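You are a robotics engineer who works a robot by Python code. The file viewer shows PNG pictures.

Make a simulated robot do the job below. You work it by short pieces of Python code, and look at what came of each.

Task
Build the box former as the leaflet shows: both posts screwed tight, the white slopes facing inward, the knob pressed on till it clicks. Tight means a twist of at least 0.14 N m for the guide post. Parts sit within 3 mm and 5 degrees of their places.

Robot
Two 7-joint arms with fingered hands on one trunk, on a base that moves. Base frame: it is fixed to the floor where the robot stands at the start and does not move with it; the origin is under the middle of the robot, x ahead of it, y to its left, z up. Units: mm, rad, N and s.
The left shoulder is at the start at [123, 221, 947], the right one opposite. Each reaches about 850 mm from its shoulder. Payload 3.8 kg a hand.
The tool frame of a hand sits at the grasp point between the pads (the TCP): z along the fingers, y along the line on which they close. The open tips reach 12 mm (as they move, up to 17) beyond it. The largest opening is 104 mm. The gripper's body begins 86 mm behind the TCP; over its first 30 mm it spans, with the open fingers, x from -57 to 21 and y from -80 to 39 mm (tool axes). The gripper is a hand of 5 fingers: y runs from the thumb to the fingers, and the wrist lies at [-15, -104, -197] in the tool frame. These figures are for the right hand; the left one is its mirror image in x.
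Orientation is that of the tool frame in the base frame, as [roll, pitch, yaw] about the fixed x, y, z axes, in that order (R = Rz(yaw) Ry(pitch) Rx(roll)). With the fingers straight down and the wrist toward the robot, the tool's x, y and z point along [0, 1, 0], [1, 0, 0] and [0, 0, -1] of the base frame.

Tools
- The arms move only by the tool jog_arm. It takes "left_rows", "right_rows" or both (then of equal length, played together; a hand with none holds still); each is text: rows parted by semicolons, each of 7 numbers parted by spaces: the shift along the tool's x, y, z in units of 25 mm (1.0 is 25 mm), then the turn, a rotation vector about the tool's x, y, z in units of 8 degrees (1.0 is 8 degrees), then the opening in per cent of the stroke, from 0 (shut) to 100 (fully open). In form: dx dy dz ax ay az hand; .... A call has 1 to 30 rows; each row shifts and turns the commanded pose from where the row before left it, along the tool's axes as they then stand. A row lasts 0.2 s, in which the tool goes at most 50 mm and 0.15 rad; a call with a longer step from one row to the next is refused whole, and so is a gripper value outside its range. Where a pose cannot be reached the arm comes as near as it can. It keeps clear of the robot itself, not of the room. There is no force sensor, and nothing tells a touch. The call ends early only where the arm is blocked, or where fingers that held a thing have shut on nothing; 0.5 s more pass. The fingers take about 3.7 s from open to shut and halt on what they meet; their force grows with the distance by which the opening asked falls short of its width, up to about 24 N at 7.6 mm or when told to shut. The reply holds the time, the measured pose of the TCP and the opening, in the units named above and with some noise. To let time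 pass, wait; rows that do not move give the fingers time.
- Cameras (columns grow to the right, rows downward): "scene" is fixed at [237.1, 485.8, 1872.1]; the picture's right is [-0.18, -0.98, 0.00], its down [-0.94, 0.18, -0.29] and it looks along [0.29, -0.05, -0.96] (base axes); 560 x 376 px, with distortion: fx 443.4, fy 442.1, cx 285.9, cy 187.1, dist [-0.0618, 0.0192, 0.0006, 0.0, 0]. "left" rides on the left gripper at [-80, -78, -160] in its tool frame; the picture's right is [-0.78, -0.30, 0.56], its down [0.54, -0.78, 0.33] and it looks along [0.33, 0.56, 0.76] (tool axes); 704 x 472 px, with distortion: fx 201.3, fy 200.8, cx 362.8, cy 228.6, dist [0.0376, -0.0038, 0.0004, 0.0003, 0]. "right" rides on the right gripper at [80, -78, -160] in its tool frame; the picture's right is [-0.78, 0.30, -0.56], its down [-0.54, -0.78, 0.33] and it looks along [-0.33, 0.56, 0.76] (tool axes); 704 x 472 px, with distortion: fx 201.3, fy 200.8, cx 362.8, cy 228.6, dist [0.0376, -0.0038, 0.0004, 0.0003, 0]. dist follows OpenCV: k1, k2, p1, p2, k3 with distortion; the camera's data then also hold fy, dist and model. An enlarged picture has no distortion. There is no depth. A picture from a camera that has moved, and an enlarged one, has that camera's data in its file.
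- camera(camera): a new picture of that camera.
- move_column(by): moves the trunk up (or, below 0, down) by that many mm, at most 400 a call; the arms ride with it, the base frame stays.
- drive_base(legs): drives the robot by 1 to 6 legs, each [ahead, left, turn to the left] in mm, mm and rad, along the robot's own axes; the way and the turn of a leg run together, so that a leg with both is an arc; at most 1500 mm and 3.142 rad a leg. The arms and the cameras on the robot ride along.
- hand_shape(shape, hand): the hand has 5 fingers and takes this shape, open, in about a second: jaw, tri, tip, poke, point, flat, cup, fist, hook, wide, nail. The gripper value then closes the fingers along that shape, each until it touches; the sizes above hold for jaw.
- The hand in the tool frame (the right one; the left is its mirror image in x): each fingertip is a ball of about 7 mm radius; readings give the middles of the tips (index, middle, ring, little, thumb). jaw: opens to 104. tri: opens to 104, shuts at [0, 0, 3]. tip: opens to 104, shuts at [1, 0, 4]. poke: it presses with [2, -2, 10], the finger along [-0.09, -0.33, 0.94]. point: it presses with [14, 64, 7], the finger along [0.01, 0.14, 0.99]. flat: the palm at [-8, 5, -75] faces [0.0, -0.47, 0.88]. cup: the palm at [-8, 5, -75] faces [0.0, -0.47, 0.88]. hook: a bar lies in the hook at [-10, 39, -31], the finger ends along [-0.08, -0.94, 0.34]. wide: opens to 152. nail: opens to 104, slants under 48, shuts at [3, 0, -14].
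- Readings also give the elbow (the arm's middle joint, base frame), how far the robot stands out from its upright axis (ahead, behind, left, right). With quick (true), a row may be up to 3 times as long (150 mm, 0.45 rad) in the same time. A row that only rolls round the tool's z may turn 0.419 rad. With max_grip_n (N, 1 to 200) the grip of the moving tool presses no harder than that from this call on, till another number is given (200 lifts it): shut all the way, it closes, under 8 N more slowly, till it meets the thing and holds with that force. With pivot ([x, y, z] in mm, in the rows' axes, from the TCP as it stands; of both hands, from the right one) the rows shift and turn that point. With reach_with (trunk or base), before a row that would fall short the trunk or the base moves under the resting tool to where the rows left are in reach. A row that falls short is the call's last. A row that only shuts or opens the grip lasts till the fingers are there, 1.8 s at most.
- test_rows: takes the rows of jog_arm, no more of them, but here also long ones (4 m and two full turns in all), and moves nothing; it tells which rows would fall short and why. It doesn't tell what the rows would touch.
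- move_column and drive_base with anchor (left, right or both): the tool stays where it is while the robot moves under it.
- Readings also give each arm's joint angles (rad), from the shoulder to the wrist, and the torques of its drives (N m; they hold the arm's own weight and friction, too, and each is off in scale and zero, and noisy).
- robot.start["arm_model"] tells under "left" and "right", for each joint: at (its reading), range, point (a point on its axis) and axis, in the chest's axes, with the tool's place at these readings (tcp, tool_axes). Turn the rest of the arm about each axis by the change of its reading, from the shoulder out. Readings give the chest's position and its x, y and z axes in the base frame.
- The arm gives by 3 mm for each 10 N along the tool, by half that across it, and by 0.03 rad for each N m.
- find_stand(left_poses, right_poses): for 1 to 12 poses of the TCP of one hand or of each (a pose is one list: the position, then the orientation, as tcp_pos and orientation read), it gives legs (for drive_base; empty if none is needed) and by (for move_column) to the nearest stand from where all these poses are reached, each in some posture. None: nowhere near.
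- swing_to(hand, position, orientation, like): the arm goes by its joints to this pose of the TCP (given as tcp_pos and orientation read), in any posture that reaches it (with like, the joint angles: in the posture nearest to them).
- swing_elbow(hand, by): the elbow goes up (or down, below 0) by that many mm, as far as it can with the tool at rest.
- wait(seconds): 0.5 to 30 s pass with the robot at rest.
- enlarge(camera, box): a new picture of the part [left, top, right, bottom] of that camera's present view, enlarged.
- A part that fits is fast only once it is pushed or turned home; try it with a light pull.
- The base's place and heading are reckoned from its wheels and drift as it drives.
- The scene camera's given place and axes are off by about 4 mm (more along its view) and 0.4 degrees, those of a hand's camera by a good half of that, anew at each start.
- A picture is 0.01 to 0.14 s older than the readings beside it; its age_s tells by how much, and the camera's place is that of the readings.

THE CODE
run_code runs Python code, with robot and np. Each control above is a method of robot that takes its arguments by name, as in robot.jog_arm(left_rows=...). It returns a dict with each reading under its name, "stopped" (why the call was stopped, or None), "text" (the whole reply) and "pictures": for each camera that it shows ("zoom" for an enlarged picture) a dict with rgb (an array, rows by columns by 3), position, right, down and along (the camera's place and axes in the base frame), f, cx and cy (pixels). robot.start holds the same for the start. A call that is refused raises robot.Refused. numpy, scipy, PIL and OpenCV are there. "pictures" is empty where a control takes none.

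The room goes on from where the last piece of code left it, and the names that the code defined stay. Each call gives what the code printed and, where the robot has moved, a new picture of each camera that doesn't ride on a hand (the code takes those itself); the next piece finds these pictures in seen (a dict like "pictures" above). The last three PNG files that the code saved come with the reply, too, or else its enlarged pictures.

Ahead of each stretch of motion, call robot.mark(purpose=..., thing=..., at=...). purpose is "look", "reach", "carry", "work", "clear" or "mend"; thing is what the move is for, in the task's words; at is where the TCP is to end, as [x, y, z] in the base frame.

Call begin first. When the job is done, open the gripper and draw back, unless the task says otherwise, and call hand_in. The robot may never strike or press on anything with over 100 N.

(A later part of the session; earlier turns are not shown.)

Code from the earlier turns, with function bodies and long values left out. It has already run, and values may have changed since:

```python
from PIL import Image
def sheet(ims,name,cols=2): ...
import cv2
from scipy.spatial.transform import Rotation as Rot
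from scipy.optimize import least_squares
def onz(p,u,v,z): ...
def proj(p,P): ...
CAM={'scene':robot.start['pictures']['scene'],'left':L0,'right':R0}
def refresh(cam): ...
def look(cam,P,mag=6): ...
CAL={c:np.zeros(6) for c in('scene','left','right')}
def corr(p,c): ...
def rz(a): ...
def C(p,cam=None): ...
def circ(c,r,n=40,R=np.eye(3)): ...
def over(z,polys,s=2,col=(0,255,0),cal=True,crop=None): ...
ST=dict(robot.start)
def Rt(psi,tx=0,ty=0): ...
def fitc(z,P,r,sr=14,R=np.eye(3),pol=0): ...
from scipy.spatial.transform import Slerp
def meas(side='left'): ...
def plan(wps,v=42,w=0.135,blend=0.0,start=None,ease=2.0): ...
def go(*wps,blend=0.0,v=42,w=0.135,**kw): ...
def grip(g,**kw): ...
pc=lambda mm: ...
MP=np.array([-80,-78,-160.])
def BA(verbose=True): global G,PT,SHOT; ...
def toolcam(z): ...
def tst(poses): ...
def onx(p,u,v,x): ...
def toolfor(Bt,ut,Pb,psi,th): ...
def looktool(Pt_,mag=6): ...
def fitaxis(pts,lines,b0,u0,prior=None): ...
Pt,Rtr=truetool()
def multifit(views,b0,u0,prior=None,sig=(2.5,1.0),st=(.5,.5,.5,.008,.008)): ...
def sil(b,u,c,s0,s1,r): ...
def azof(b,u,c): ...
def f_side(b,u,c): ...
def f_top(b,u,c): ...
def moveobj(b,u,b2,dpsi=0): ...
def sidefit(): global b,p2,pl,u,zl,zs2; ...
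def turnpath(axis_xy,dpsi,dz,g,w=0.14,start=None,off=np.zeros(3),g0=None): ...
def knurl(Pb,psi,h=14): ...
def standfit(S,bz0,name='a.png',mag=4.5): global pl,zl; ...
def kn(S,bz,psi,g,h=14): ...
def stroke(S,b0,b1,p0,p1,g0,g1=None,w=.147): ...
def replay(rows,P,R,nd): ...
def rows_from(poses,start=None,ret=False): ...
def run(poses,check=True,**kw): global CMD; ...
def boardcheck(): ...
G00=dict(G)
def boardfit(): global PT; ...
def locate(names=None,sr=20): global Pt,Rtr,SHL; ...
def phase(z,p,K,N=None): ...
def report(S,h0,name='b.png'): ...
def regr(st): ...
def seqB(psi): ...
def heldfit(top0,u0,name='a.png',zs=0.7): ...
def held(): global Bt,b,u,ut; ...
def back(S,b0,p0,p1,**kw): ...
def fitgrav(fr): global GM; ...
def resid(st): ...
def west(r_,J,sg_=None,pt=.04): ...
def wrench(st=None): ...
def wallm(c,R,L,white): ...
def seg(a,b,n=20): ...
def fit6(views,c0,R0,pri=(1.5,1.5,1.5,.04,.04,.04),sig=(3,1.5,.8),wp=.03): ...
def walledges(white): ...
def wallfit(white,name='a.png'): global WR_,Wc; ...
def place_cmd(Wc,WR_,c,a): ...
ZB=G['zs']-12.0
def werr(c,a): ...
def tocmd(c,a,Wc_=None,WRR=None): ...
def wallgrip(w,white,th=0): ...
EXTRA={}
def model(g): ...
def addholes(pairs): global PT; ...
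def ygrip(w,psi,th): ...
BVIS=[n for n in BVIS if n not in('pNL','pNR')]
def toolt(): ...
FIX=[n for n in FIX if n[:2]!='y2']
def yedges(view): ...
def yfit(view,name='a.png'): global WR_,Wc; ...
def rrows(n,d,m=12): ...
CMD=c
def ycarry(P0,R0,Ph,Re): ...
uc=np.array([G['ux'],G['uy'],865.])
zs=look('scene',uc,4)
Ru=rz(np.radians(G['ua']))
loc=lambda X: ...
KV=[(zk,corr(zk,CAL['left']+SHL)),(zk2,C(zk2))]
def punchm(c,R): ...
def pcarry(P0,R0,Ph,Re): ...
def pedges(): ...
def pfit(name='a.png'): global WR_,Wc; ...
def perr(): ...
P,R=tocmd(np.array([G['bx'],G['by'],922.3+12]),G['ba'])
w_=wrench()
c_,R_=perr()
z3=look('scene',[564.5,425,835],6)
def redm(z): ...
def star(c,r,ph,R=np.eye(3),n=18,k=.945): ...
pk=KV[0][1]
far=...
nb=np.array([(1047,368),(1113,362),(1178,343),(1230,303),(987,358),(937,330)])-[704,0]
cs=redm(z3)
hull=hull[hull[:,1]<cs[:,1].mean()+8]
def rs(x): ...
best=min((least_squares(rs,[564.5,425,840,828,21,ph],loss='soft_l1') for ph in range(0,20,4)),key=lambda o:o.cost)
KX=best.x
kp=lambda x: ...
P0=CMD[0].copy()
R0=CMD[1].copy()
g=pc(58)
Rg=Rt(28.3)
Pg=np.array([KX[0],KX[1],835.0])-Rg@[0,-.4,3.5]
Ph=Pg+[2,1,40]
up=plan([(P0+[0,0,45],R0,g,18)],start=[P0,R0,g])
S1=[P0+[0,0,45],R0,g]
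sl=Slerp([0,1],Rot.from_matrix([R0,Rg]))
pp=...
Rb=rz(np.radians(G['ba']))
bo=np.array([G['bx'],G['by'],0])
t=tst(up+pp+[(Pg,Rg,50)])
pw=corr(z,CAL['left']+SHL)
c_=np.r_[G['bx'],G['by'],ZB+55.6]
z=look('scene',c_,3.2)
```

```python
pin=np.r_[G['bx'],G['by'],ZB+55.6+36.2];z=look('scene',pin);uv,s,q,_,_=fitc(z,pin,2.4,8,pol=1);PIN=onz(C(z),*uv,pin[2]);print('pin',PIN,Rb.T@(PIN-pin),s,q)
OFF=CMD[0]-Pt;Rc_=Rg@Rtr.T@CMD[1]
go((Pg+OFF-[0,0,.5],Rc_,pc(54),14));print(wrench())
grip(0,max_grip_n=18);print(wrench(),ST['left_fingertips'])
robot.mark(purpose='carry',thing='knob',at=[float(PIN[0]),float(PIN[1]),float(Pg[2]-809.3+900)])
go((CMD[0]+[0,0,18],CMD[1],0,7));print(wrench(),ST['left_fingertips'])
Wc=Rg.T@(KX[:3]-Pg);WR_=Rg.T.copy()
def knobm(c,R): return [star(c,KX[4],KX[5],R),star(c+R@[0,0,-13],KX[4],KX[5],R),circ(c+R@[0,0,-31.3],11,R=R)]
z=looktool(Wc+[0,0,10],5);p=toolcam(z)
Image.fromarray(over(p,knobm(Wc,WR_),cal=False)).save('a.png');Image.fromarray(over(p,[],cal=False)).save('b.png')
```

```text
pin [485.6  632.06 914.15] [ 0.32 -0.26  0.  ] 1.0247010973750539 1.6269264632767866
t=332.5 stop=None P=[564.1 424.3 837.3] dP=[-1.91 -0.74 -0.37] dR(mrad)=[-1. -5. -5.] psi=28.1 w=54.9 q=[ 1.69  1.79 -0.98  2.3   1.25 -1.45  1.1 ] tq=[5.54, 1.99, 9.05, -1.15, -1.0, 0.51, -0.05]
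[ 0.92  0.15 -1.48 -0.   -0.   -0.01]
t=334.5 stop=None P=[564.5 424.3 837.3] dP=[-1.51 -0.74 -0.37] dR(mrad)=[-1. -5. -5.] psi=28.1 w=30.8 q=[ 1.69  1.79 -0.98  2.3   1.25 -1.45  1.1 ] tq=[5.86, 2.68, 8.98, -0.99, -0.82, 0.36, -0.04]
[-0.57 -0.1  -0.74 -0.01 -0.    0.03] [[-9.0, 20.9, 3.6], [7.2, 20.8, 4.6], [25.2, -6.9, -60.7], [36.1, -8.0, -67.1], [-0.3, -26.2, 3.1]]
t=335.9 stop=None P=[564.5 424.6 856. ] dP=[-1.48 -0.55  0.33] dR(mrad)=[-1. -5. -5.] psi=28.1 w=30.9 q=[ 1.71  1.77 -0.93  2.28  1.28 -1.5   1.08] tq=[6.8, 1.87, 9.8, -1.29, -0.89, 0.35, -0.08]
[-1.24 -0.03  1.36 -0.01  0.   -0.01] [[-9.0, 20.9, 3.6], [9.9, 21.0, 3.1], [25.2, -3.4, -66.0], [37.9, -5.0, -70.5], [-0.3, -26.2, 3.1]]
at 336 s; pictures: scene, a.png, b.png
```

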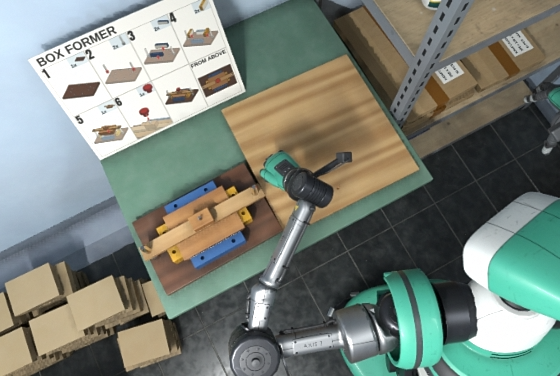

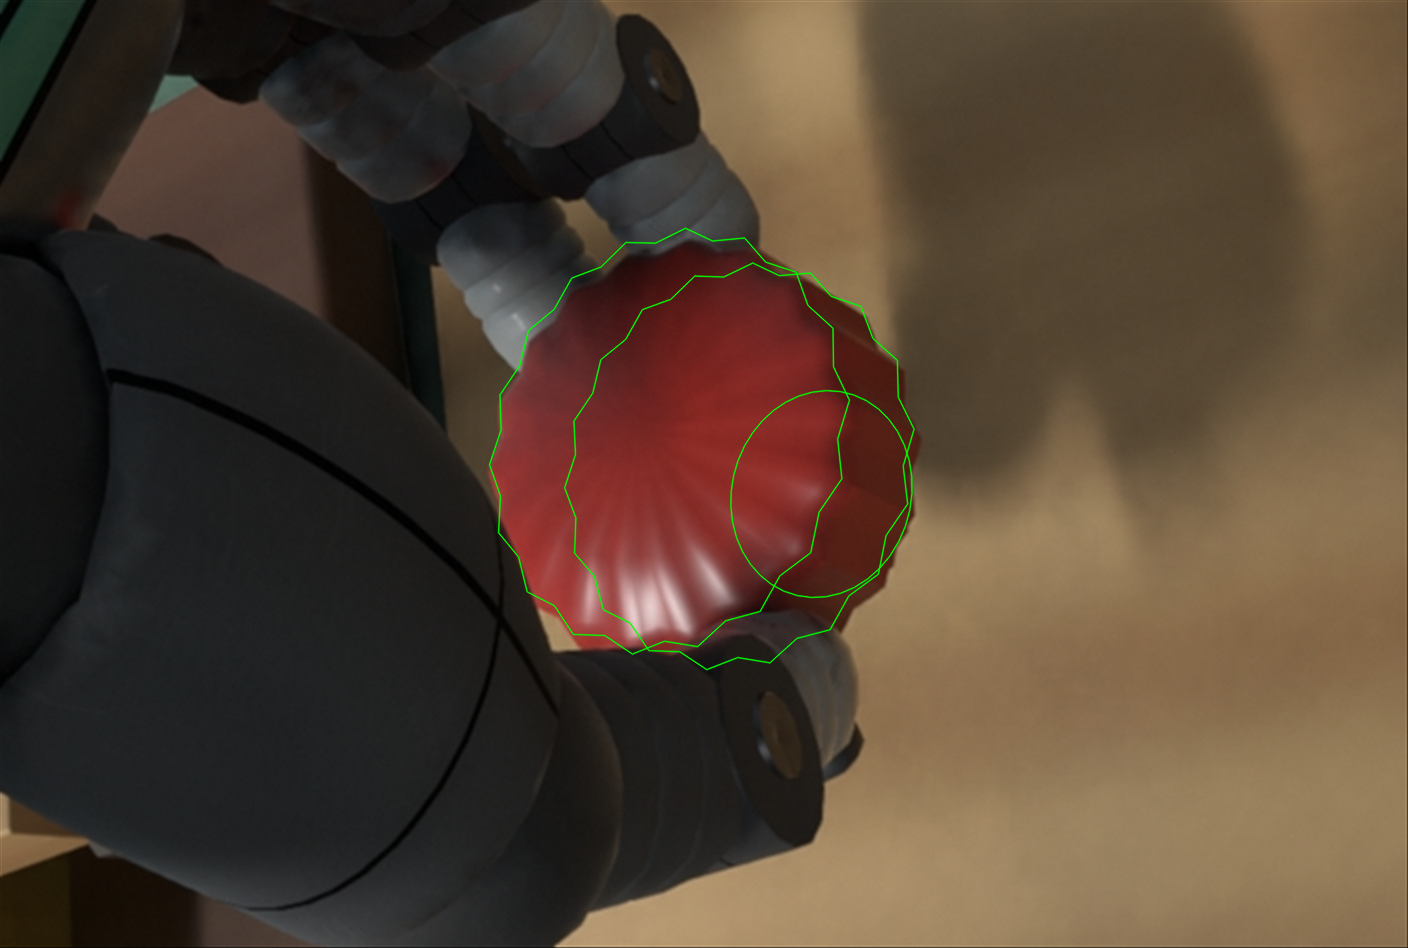

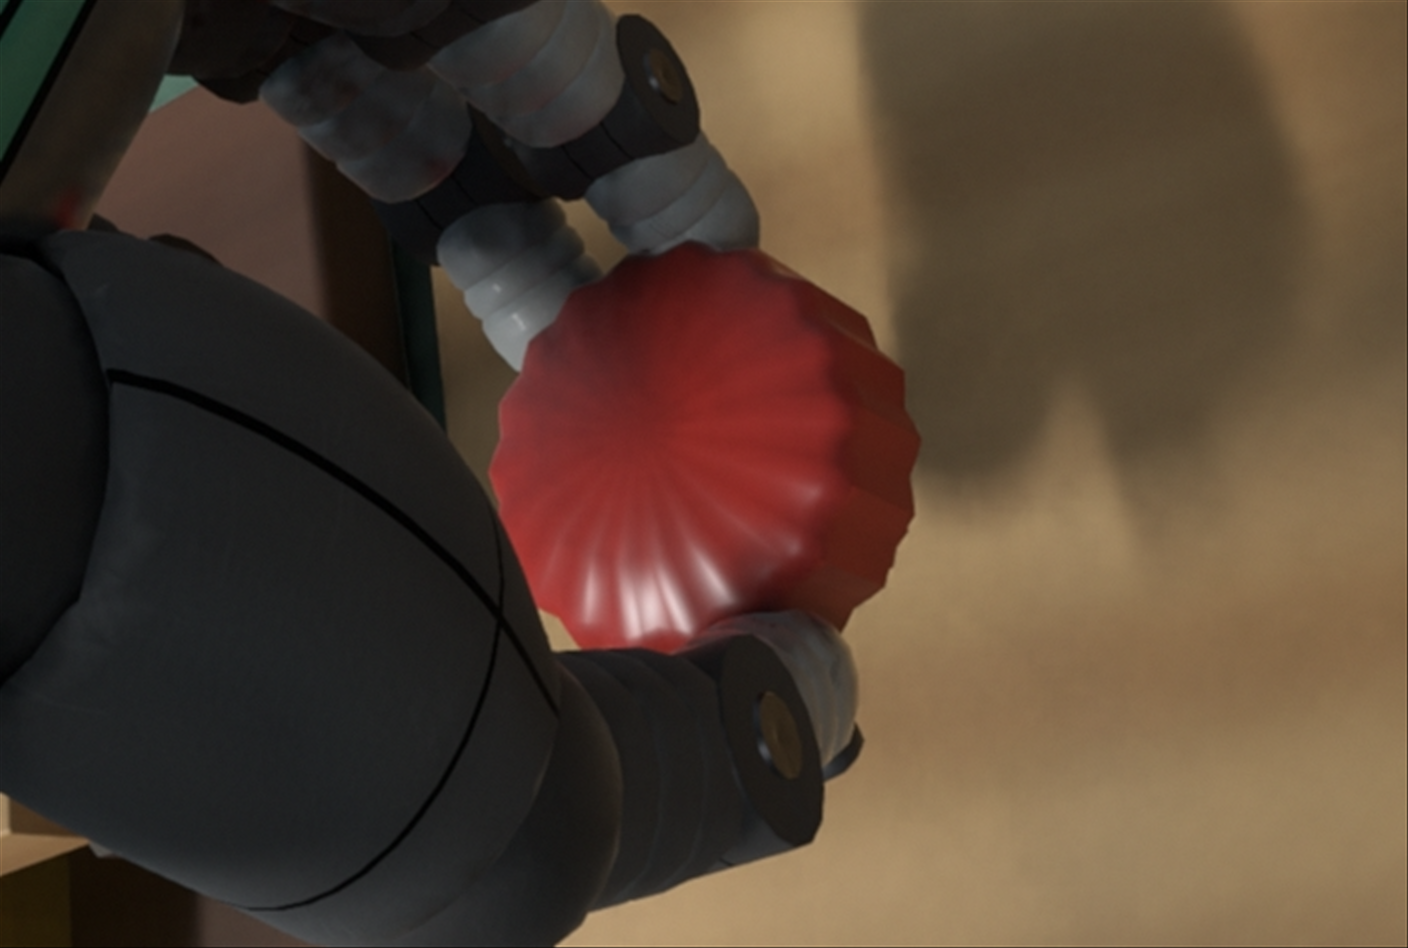

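```python
T_=star([0,0,0],KX[4],KX[5],k=.955);B_=star([0,0,-13],KX[4],KX[5],k=.955);KE=[]
cam=WR_.T@(MP-Wc);ca=cam[:2]/np.linalg.norm(cam[:2])
for S_,sg in((T_,-1),(B_,1)):
    for a_,b_ in zip(S_,S_[1:]):
        m=(a_+b_)/2;d=m[:2]@ca/np.linalg.norm(m[:2]);uv=proj(p,Wc+WR_@m)*2
        if sg*(d-.18)>.2 and uv[1]<605 and not(uv[0]<560 and 495<uv[1]<600): KE.append((*seg(a_*.9+b_*.1,a_*.1+b_*.9,6),.5))
def kfit(name='a.png',pri=(1.5,1.5,1.0,.025,.025,.04)):
    global Wc,WR_,zK
    zK=z=looktool(np.array([0,-1,8.]),5);p=toolcam(z);R0_=WR_
    Wc,WR_,q=fit6([(z,p,KE)],Wc,WR_,pri=pri,sig=(4,2,1));print('knob in tool',Wc,'axis',WR_[:,2].round(3),'change',np.degrees(Rot.from_matrix(R0_.T@WR_).as_rotvec()),round(q,2))
    if name:Image.fromarray(over(p,knobm(Wc,WR_),cal=False)).save(name)
kfit(None)
assert np.linalg.norm(WR_[:2,2])<.08
Re=CMD[1].copy();Pe=PIN+[0,0,24]-Re@(Wc+WR_@[0,0,-31.3]);Ph=Pe+[1.7,.7,0];P0=CMD[0].copy()
pp=plan([(np.r_[P0[:2],925],Re,0,25),(np.r_[P0[:2]*.8+Ph[:2]*.2,975],Re,0,35),(np.r_[P0[:2]*.1+Ph[:2]*.9,978],Re,0,38),(Ph,Re,0,20)],blend=1.0)
print(np.round([Rb.T@(p_[0]-bo) for p_ in pp]).T)
run(pp);print(wrench())
EXTRA['pin']=Rb.T@(PIN-bo);PT=model(G);locate(FIX+['pin']);kfit(None)
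def kerr():
    b=Pt+Rtr@(Wc+WR_@[0,0,-31.3]);u=Rtr@WR_[:,2];print('knob foot - pin top',b-PIN,'axis',u.round(3));return b,u
b,u=kerr()
z=look('left',PIN+[0,0,25],4.5);pw=corr(z,CAL['left']+SHL)
Image.fromarray(over(pw,knobm(Pt+Rtr@Wc,Rtr@WR_)+[circ(PIN,2.4)],cal=False)).save('a.png')
```

```text
knob in tool [-0.45 -1.96 -2.56] axis [-0.05  0.   -1.  ] change [2.33 1.34 1.09] 15.97
[[   7.    7.    7.    7.    6.    6.    6.    5.    5.    5.    4.    4.    4.]
 [-222. -222. -222. -217. -202. -178. -148. -114.  -79.  -46.  -19.   -5.   -1.]
 [ 861.  878.  901.  924.  948.  966.  975.  976.  977.  977.  974.  969.  967.]]
t=339.0 stop=None P=[488.1 631.8 967.7] dP=[-1.47 -1.2   0.9 ] dR(mrad)=[-1. -5. -5.] psi=28.1 w=29.8 q=[ 1.9   1.98 -0.85  1.75  1.51 -1.58  0.33] tq=[1.89, 0.75, 9.74, -0.05, -0.46, 0.85, -0.01]
Traceback (most recent call last):
  File "code114", line 17, in <module>
    run(pp);print(wrench())
                  ~~~~~~^^
  File "code80", line 11, in wrench
    def wrench(st=None): return west(*resid(st or ST))[0]
                                ~~~~^^^^^^^^^^^^^^^^^^
  File "code80", line 10, in west
    s_=sg if sg_ is None else sg_;W=J/s_[:,None];Cv=np.linalg.inv(W.T@W+np.diag(1/np.array([30,30,30,pt,pt,1])**2));return Cv@W.T@(r_/s_),np.sqrt(np.diag(Cv))
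                                      ~~^^^^^^^^
TypeError: 'int' object is not subscriptable
at 339 s; pictures: scene, 1952_zoom.png
```

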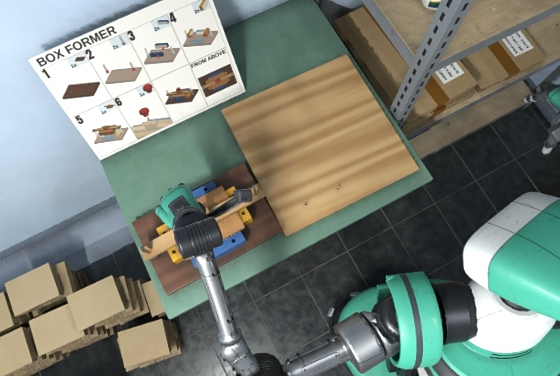

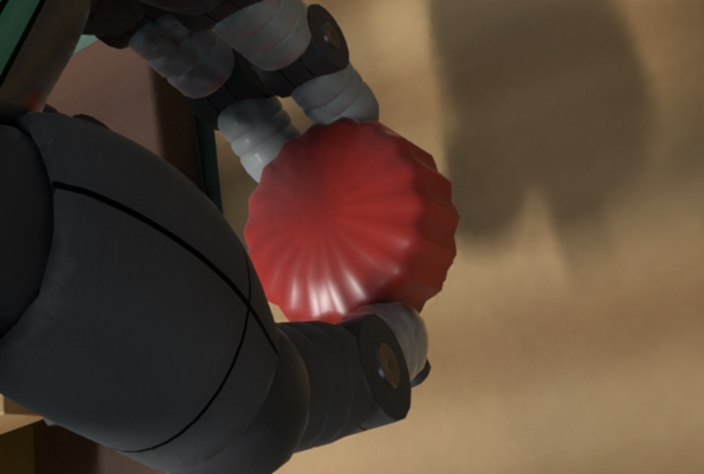

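```python
import linecache
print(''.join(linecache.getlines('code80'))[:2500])
EXTRA['pin']=Rb.T@(PIN-bo);PT=model(G);locate(FIX+['pin']);kfit('b.png')
def kerr():
    b=Pt+Rtr@(Wc+WR_@[0,0,-31.3]);u=Rtr@WR_[:,2];print('knob foot - pin top',b-PIN,'axis',u.round(3));return b,u
kb,ku=kerr()
z=look('left',PIN+[0,0,25],4.5);pw=corr(z,CAL['left']+SHL)
Image.fromarray(over(pw,knobm(Pt+Rtr@Wc,Rtr@WR_)+[circ(PIN,2.4)],cal=False)).save('a.png')
```

```text
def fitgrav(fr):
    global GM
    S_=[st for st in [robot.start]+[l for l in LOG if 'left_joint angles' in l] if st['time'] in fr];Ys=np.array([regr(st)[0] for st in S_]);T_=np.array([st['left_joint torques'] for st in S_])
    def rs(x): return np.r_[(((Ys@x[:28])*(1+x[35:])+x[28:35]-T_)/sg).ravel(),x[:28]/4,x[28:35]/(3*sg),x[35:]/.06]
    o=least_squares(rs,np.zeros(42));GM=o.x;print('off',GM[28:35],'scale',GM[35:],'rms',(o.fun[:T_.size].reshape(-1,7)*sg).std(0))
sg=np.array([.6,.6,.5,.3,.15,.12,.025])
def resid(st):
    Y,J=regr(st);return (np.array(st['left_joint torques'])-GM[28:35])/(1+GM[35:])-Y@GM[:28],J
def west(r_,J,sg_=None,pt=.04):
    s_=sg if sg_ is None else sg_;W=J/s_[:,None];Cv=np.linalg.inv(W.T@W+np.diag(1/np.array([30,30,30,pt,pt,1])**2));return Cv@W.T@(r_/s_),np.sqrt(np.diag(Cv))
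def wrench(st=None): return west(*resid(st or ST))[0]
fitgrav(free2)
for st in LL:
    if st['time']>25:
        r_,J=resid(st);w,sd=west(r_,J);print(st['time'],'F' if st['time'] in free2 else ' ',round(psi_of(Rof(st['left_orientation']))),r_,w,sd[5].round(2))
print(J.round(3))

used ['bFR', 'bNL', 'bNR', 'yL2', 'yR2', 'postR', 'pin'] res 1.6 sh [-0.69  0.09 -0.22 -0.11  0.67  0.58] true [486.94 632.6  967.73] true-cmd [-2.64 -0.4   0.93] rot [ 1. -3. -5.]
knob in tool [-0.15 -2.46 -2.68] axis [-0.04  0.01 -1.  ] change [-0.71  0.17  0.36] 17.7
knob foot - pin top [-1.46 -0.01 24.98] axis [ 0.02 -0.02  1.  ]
at 339 s; pictures: b.png, a.png
```

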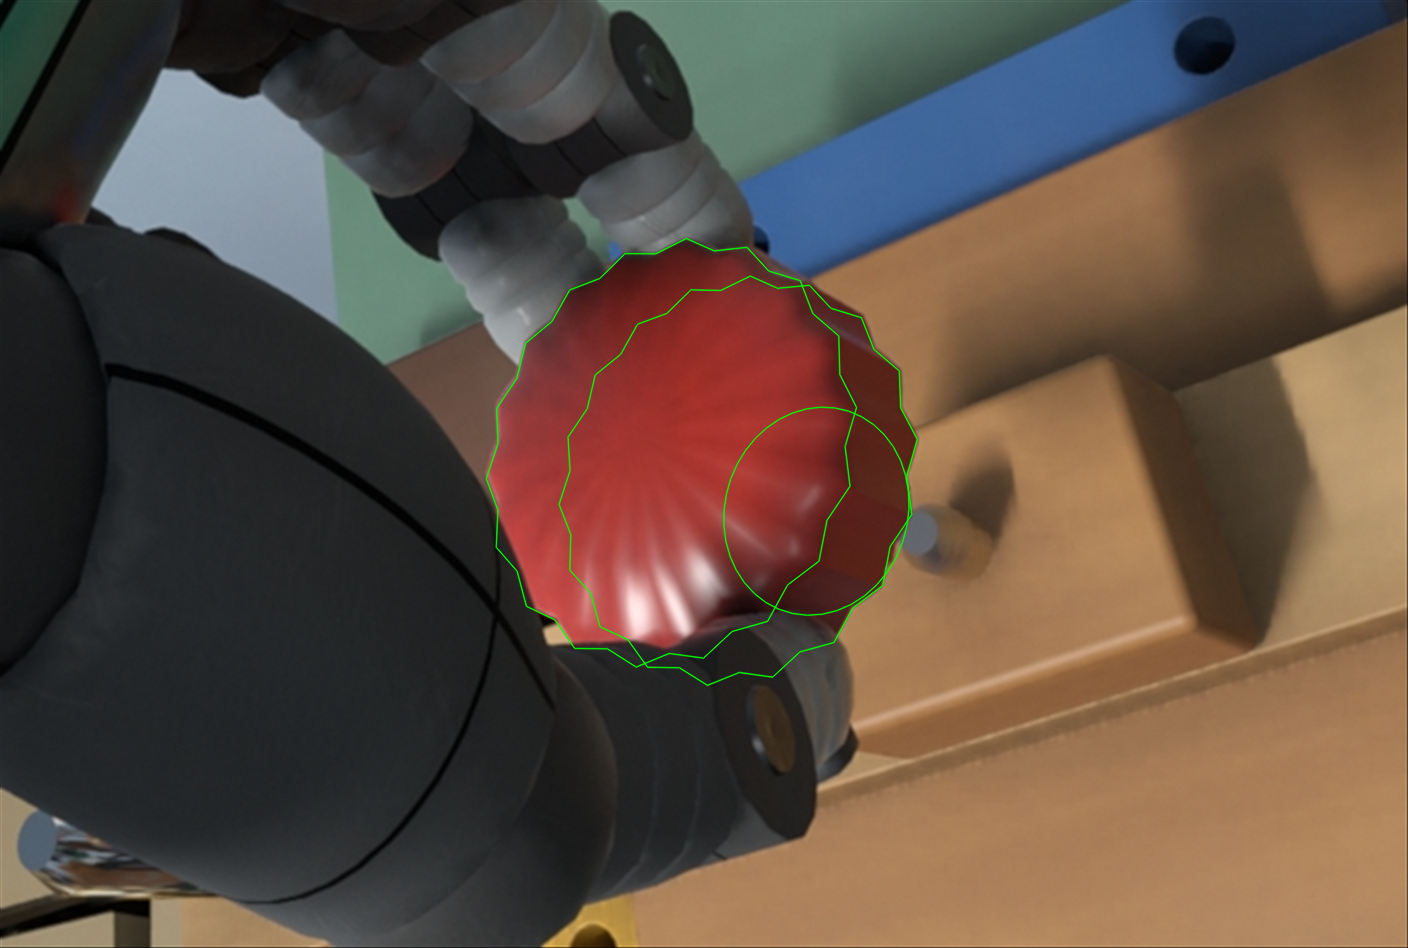

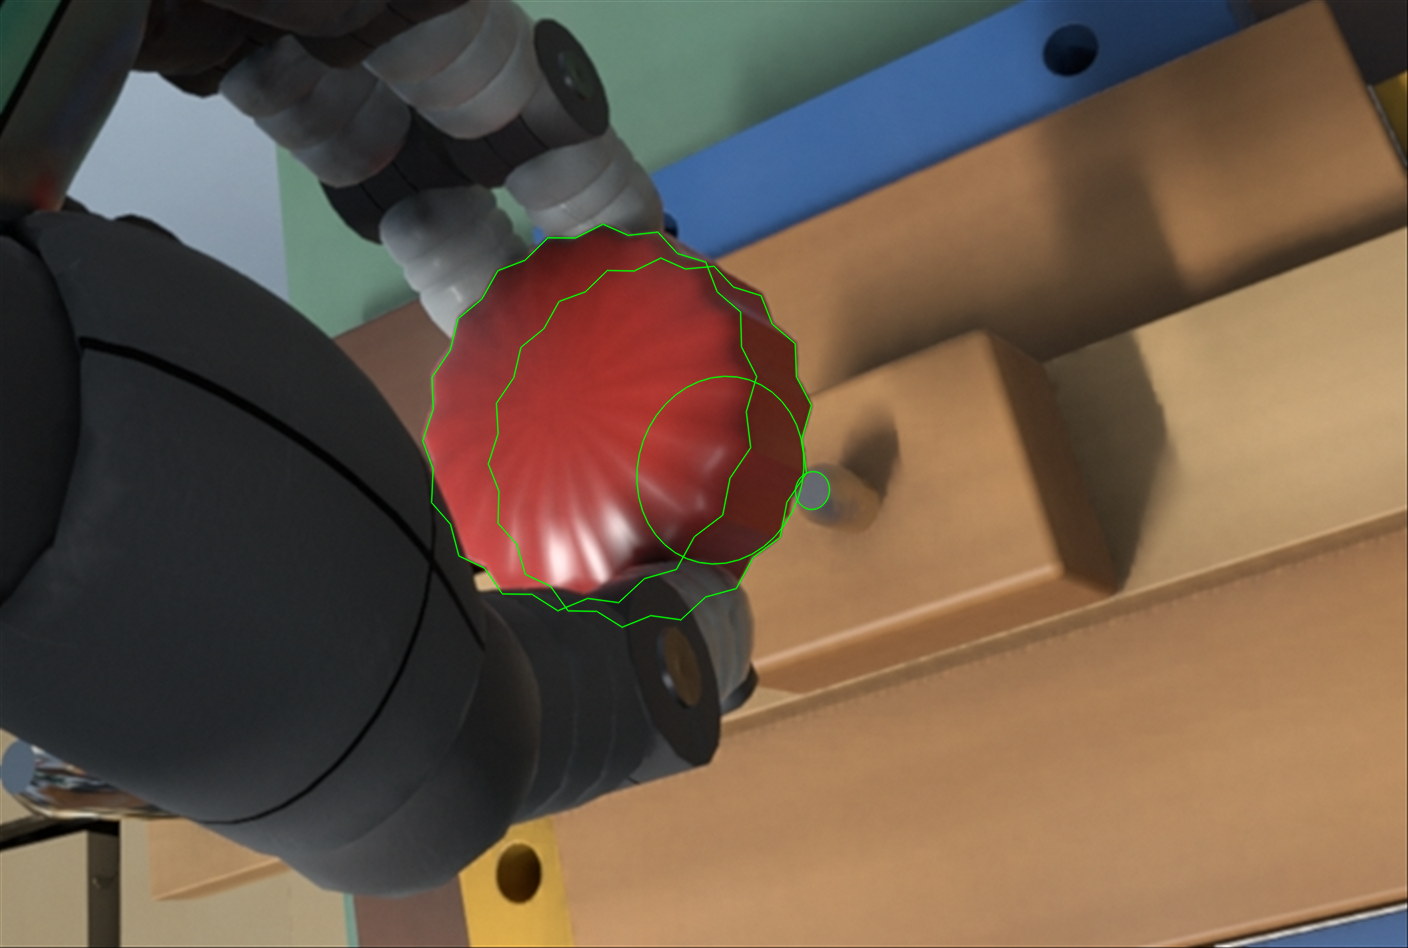

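```python
sg=np.array([.6,.6,.5,.3,.15,.12,.025]);print(wrench())
kfit(None);kb,ku=kerr()
Pk,Rk=moveobj(kb,ku,PIN);Pk=Pk-[.3,0,0];print(Pk)
go((Pk+[0,0,4],Rk,0,8),(Pk-[0,0,7],Rk,0,4));print(wrench(),ST['left_fingertips'])
locate();kfit();kb,ku=kerr()
```

```text
[-0.92 -0.41  1.64  0.   -0.    0.05]
knob in tool [-0.19 -2.51 -2.82] axis [-0.04  0.01 -1.  ] change [-0.2   0.15  0.02] 17.91
knob foot - pin top [-1.56 -0.18 25.12] axis [ 0.02 -0.02  1.  ]
[490.14 633.74 941.72]
t=341.0 stop=None P=[489.3 631.8 935.7] dP=[-0.73 -1.76  0.92] dR(mrad)=[ 6. -1. -3.] psi=28.2 w=28.9 q=[ 1.96  2.05 -1.    1.82  1.52 -1.46  0.35] tq=[0.84, 0.36, 9.69, -0.04, -0.37, 1.16, -0.01]
[ 0.6  -0.04  0.71 -0.   -0.01  0.01] [[-9.1, 21.1, 3.7], [8.9, 18.9, 2.5], [25.2, -3.4, -66.0], [37.9, -5.0, -70.5], [-0.3, -26.2, 3.1]]
used ['bFR', 'bNL', 'bNR', 'yL2', 'yR2', 'postR'] res 2.3 sh [-0.36 -0.2  -0.08 -0.42  0.52 -0.25] true [487.89 632.73 936.14] true-cmd [-2.14 -0.83  1.36] rot [ 7. -0. -5.]
knob in tool [-0.16 -2.39 -1.86] axis [-0.03 -0.01 -1.  ] change [ 0.55 -1.32 -1.61] 14.4
knob foot - pin top [ 0.84 -0.09 -7.47] axis [-0.02 -0.01  1.  ]
at 341 s; pictures: scene, a.png
```

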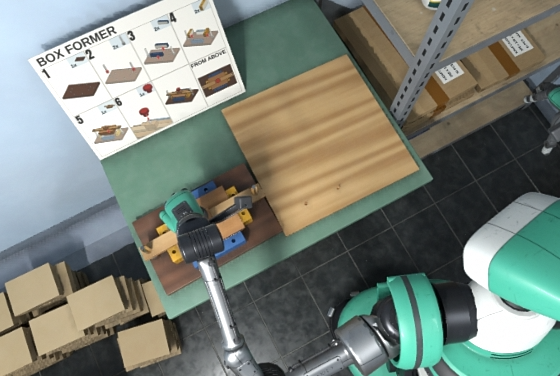

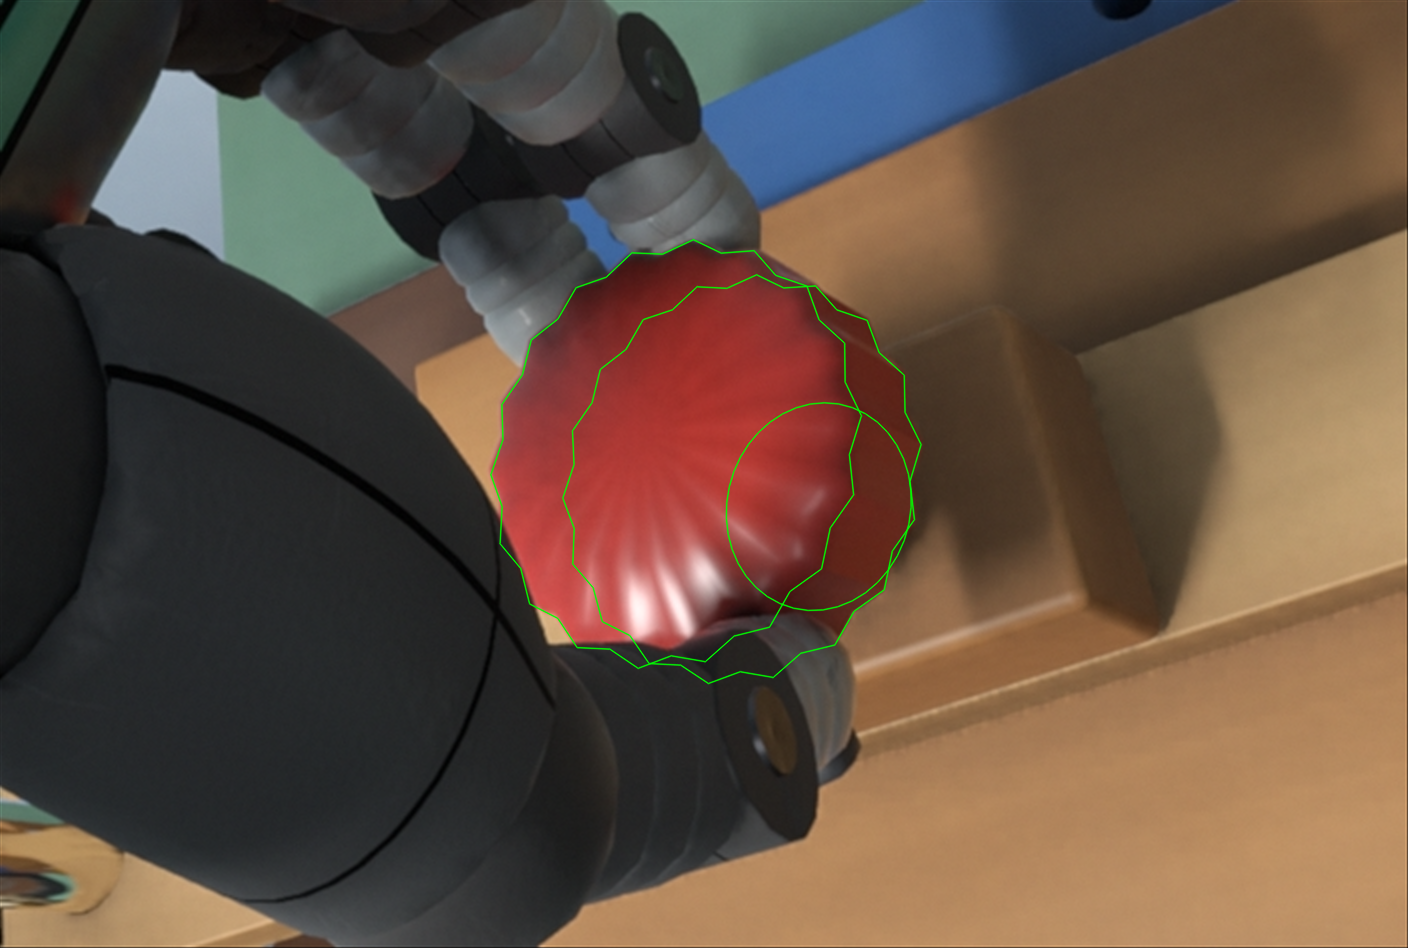

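```python
robot.mark(purpose='work',thing='knob',at=[float(v) for v in Pk-[0,0,14]])
PL=[]
def kstep(dep,**kw):
    go((Pk-[0,0,dep],Rk,0,2.5),**kw);w_=wrench();locate();kfit();b,u=kerr();PL.append((dep,meas()[0][2],w_[2],b[2]-PIN[2],Wc[2]));print('>>',np.round(PL[-1],1),w_,ST['left_fingertips']);return w_
w_=kstep(14,max_grip_n=24)
if w_[2]>-20 and Wc[2]>-5: w_=kstep(17.5)
```

```text
t=342.5 stop=None P=[489.4 633.9 932.1] dP=[-0.57  0.08  4.33] dR(mrad)=[ 6. -1. -3.] psi=28.2 w=27.3 q=[ 1.96  2.06 -1.01  1.82  1.53 -1.45  0.35] tq=[-0.31, -0.46, 8.05, -0.27, -0.35, 0.8, -0.09]
used ['bFR', 'bNL', 'bNR', 'yL2', 'yR2', 'postR'] res 1.6 sh [0.18 0.17 0.91 1.01 0.49 1.14] true [487.45 633.28 931.21] true-cmd [-2.53 -0.54  3.44] rot [ 6. -1. -4.]
knob in tool [-0.58 -2.69 -2.64] axis [-0.04  0.   -1.  ] change [-0.06  0.7   3.53] 14.45
knob foot - pin top [ -0.06  -0.09 -11.62] axis [-0.01 -0.01  1.  ]
>> [ 14.  932.1  -3.4 -11.6  -2.6] [ 1.16  0.56 -3.42 -0.01 -0.01 -0.03] [[-8.4, 20.4, 4.2], [8.9, 18.9, 2.5], [25.2, -3.4, -66.0], [37.9, -5.0, -70.5], [-1.3, -25.9, 2.7]]
t=343.3 stop=None P=[489.  634.1 931.8] dP=[-1.06  0.37  7.53] dR(mrad)=[ 6. -6. -1.] psi=28.3 w=27.0 q=[ 1.96  2.06 -1.02  1.83  1.52 -1.44  0.35] tq=[-2.38, -1.1, 4.8, 0.36, 0.33, 0.03, -0.1]
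used ['bFR', 'bNL', 'bNR', 'yL2', 'yR2', 'yR1', 'postR'] res 2.2 sh [-1.3   0.42 -0.6  -2.28 -0.23  0.73] true [487.23 633.28 930.74] true-cmd [-2.84 -0.44  6.47] rot [ 9. -3. -1.]
knob in tool [-0.97 -2.45 -3.41] axis [-0.03  0.03 -1.  ] change [-0.94  1.28 -0.17] 14.22
knob foot - pin top [ -0.5   -0.79 -11.31] axis [0.01 0.   1.  ]
>> [ 17.5 931.8 -10.6 -11.3  -3.4] [  1.39  -1.44 -10.57  -0.01  -0.01  -0.02] [[-8.9, 19.7, 3.3], [8.7, 20.3, 4.3], [25.2, -3.4, -66.0], [37.9, -5.0, -70.5], [-1.3, -25.9, 2.7]]
at 343 s; pictures: scene, a.png
```

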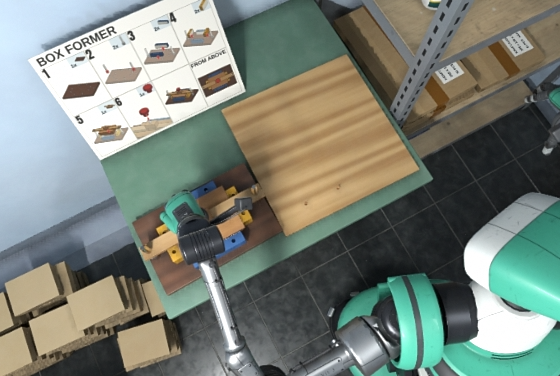

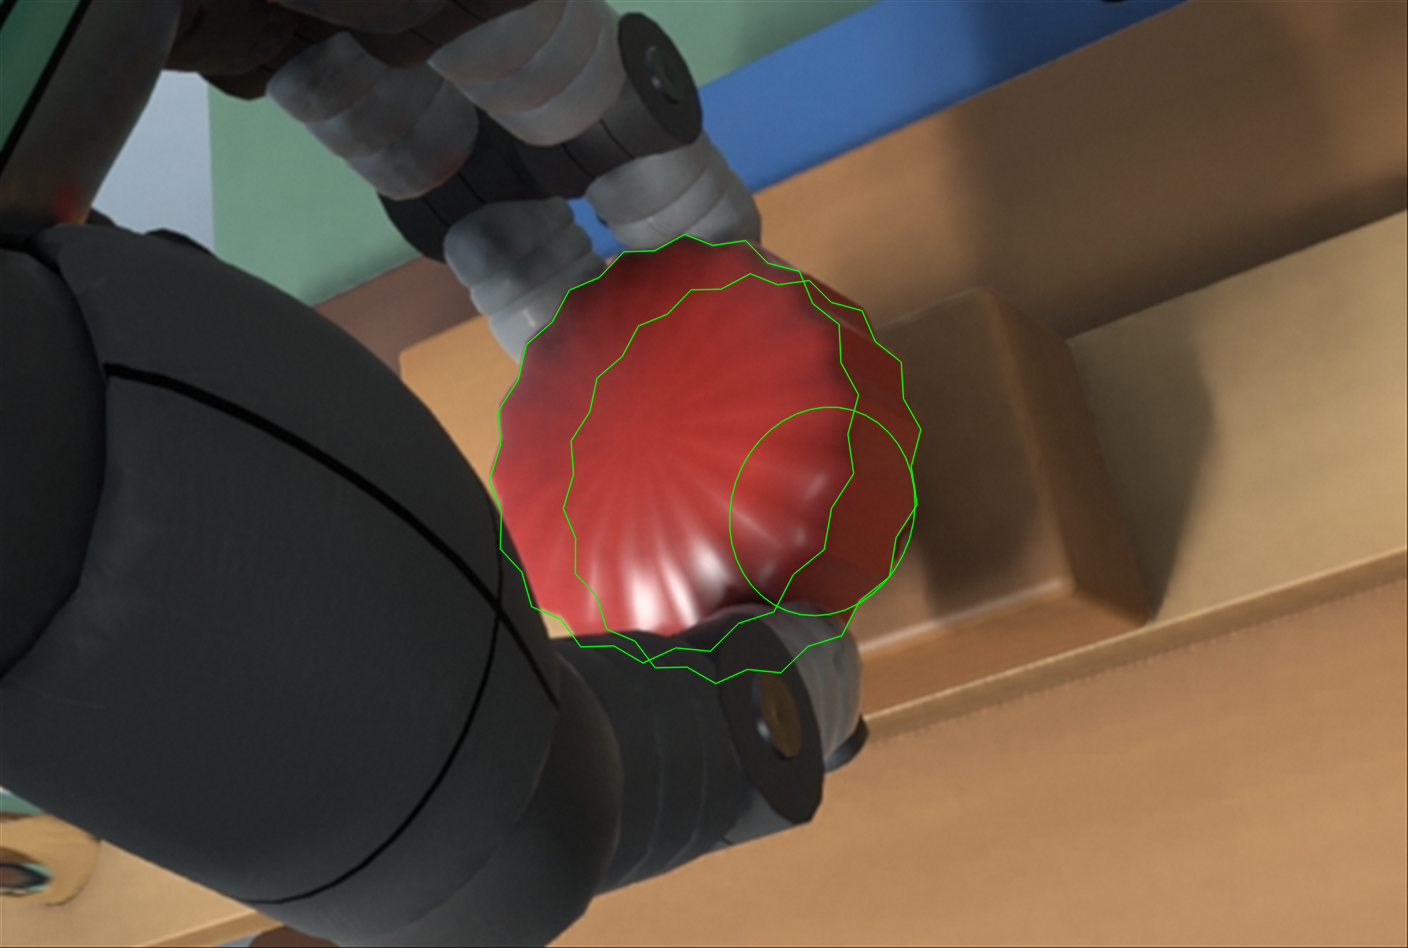

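```python
w_=kstep(22)
if PL[-1][3]>-13 and Wc[2]>-6 and w_[2]>-30: w_=kstep(26)
```

```text
t=344.1 stop=None P=[487.2 632.8 930.3] dP=[-2.98 -0.81 10.53] dR(mrad)=[  8. -10.   1.] psi=28.5 w=26.9 q=[ 1.96  2.06 -1.02  1.83  1.52 -1.43  0.35] tq=[-4.64, -1.22, 0.73, 1.0, 0.91, -1.14, -0.16]
used ['bFR', 'bNL', 'bNR', 'yL2', 'yR2', 'postR'] res 2.4 sh [ 0.73  0.57 -0.07  0.54  1.33  0.57] true [487.18 633.13 930.41] true-cmd [-3.   -0.48 10.64] rot [ 9. -8.  0.]
knob in tool [-0.86 -2.42 -4.16] axis [-0.03  0.03 -1.  ] change [-0.52  0.14 -0.48] 14.5
knob foot - pin top [ -0.53  -1.09 -10.9 ] axis [0.01 0.01 1.  ]
>> [ 22.  930.3 -19.1 -10.9  -4.2] [  0.38  -3.23 -19.1   -0.01  -0.01  -0.01] [[-8.9, 19.7, 3.3], [8.7, 20.3, 4.3], [25.2, -3.4, -66.0], [37.9, -5.0, -70.5], [-0.9, -25.9, 3.0]]
t=345.0 stop=None P=[488.1 632.7 928.1] dP=[-1.95 -1.25 12.34] dR(mrad)=[  3. -12.   2.] psi=28.5 w=28.7 q=[ 1.96  2.07 -1.03  1.83  1.53 -1.42  0.35] tq=[-6.48, -0.4, -3.84, 1.24, 0.76, -1.84, -0.19]
used ['bFR', 'bNL', 'bNR', 'yL2', 'yR2', 'postR'] res 1.8 sh [-0.4  -0.25 -1.09  0.38 -0.1   2.31] true [486.89 632.61 929.9 ] true-cmd [-3.15 -1.34 14.14] rot [  7. -13.  -0.]
knob in tool [-0.31 -1.89 -4.31] axis [-0.03  0.03 -1.  ] change [ 0.37 -0.27 -0.35] 14.27
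knob foot - pin top [ -0.33  -0.7  -11.29] axis [-0.    0.01  1.  ]
>> [ 26.  928.1 -27.9 -11.3  -4.3] [  1.44  -2.06 -27.93  -0.01  -0.02   0.09] [[-8.0, 20.5, 3.8], [10.0, 20.3, 2.6], [25.2, -3.4, -66.0], [37.9, -5.0, -70.5], [0.5, -25.9, 3.3]]
at 345 s; pictures: scene, a.png
```

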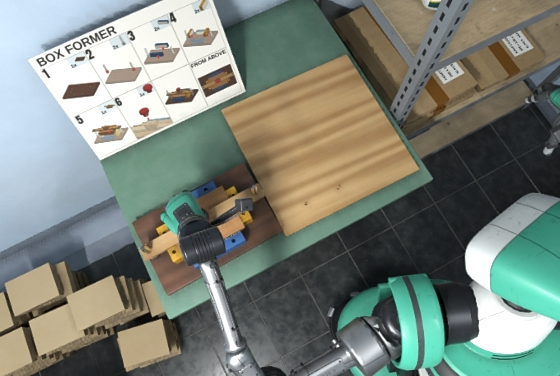

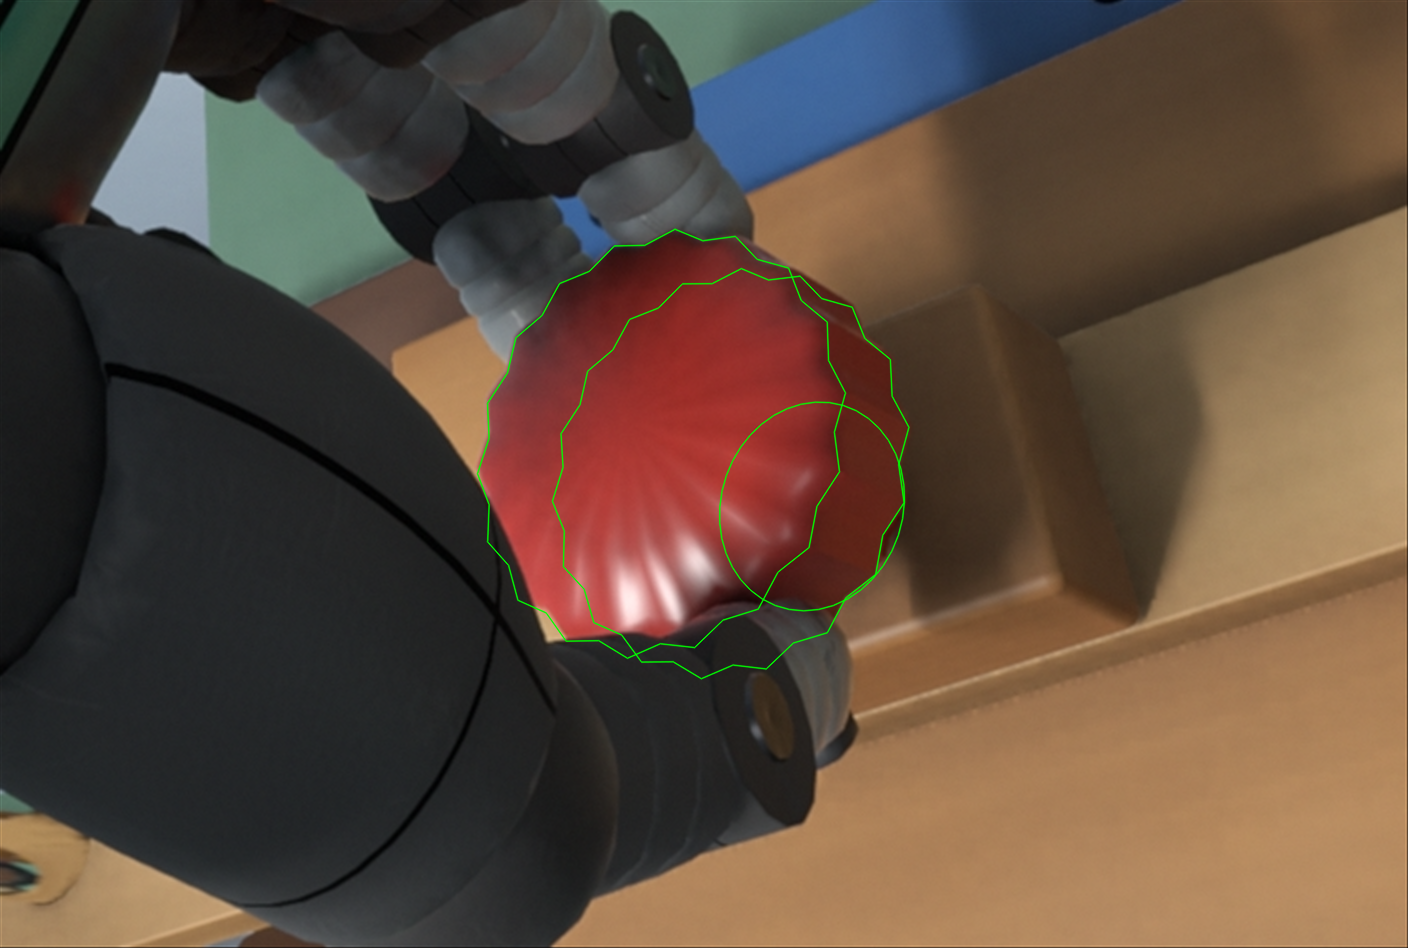

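```python
locate();Rb=rz(np.radians(G['ba']));bo=np.array([G['bx'],G['by'],0]);zb_=ZB+55.6
L_=lambda x,y,z_:bo+Rb@np.array([x,y,zb_+z_])
z=look('left',L_(-5,-20,15),6);pw=corr(z,CAL['left']+SHL)
rect=lambda h:np.array([L_(a_*16.3+.3,b_*24.3-.2,h) for a_,b_ in((1,1),(1,-1),(-1,-1),(-1,1),(1,1))])
im=over(pw,[rect(0),rect(20),rect(24)],cal=False);Image.fromarray(im).save('a.png')
Image.fromarray(np.clip(over(pw,[],cal=False)*1.7,0,255).astype(np.uint8)).save('b.png')
rectu=lambda h:np.array([np.r_[uc[:2],864.9]+Ru@[a_*16.3,b_*24.3,h] for a_,b_ in((1,1),(1,-1),(-1,-1),(-1,1),(1,1))])
Image.fromarray(over(zs,[rectu(0),rectu(24),circ(np.r_[uc[:2],864.9+24],4)],8,crop=(np.r_[uc[:2],880],600,450))).save('c.png')
```

```text
used ['bFR', 'bNL', 'bNR', 'yL2', 'yR2', 'postR'] res 2.4 sh [-0.4  -0.25 -1.07  0.45 -0.03  2.46] true [486.91 632.61 929.89] true-cmd [-3.13 -1.34 14.13] rot [  7. -13.  -1.]
at 345 s; pictures: a.png, b.png, c.png
```

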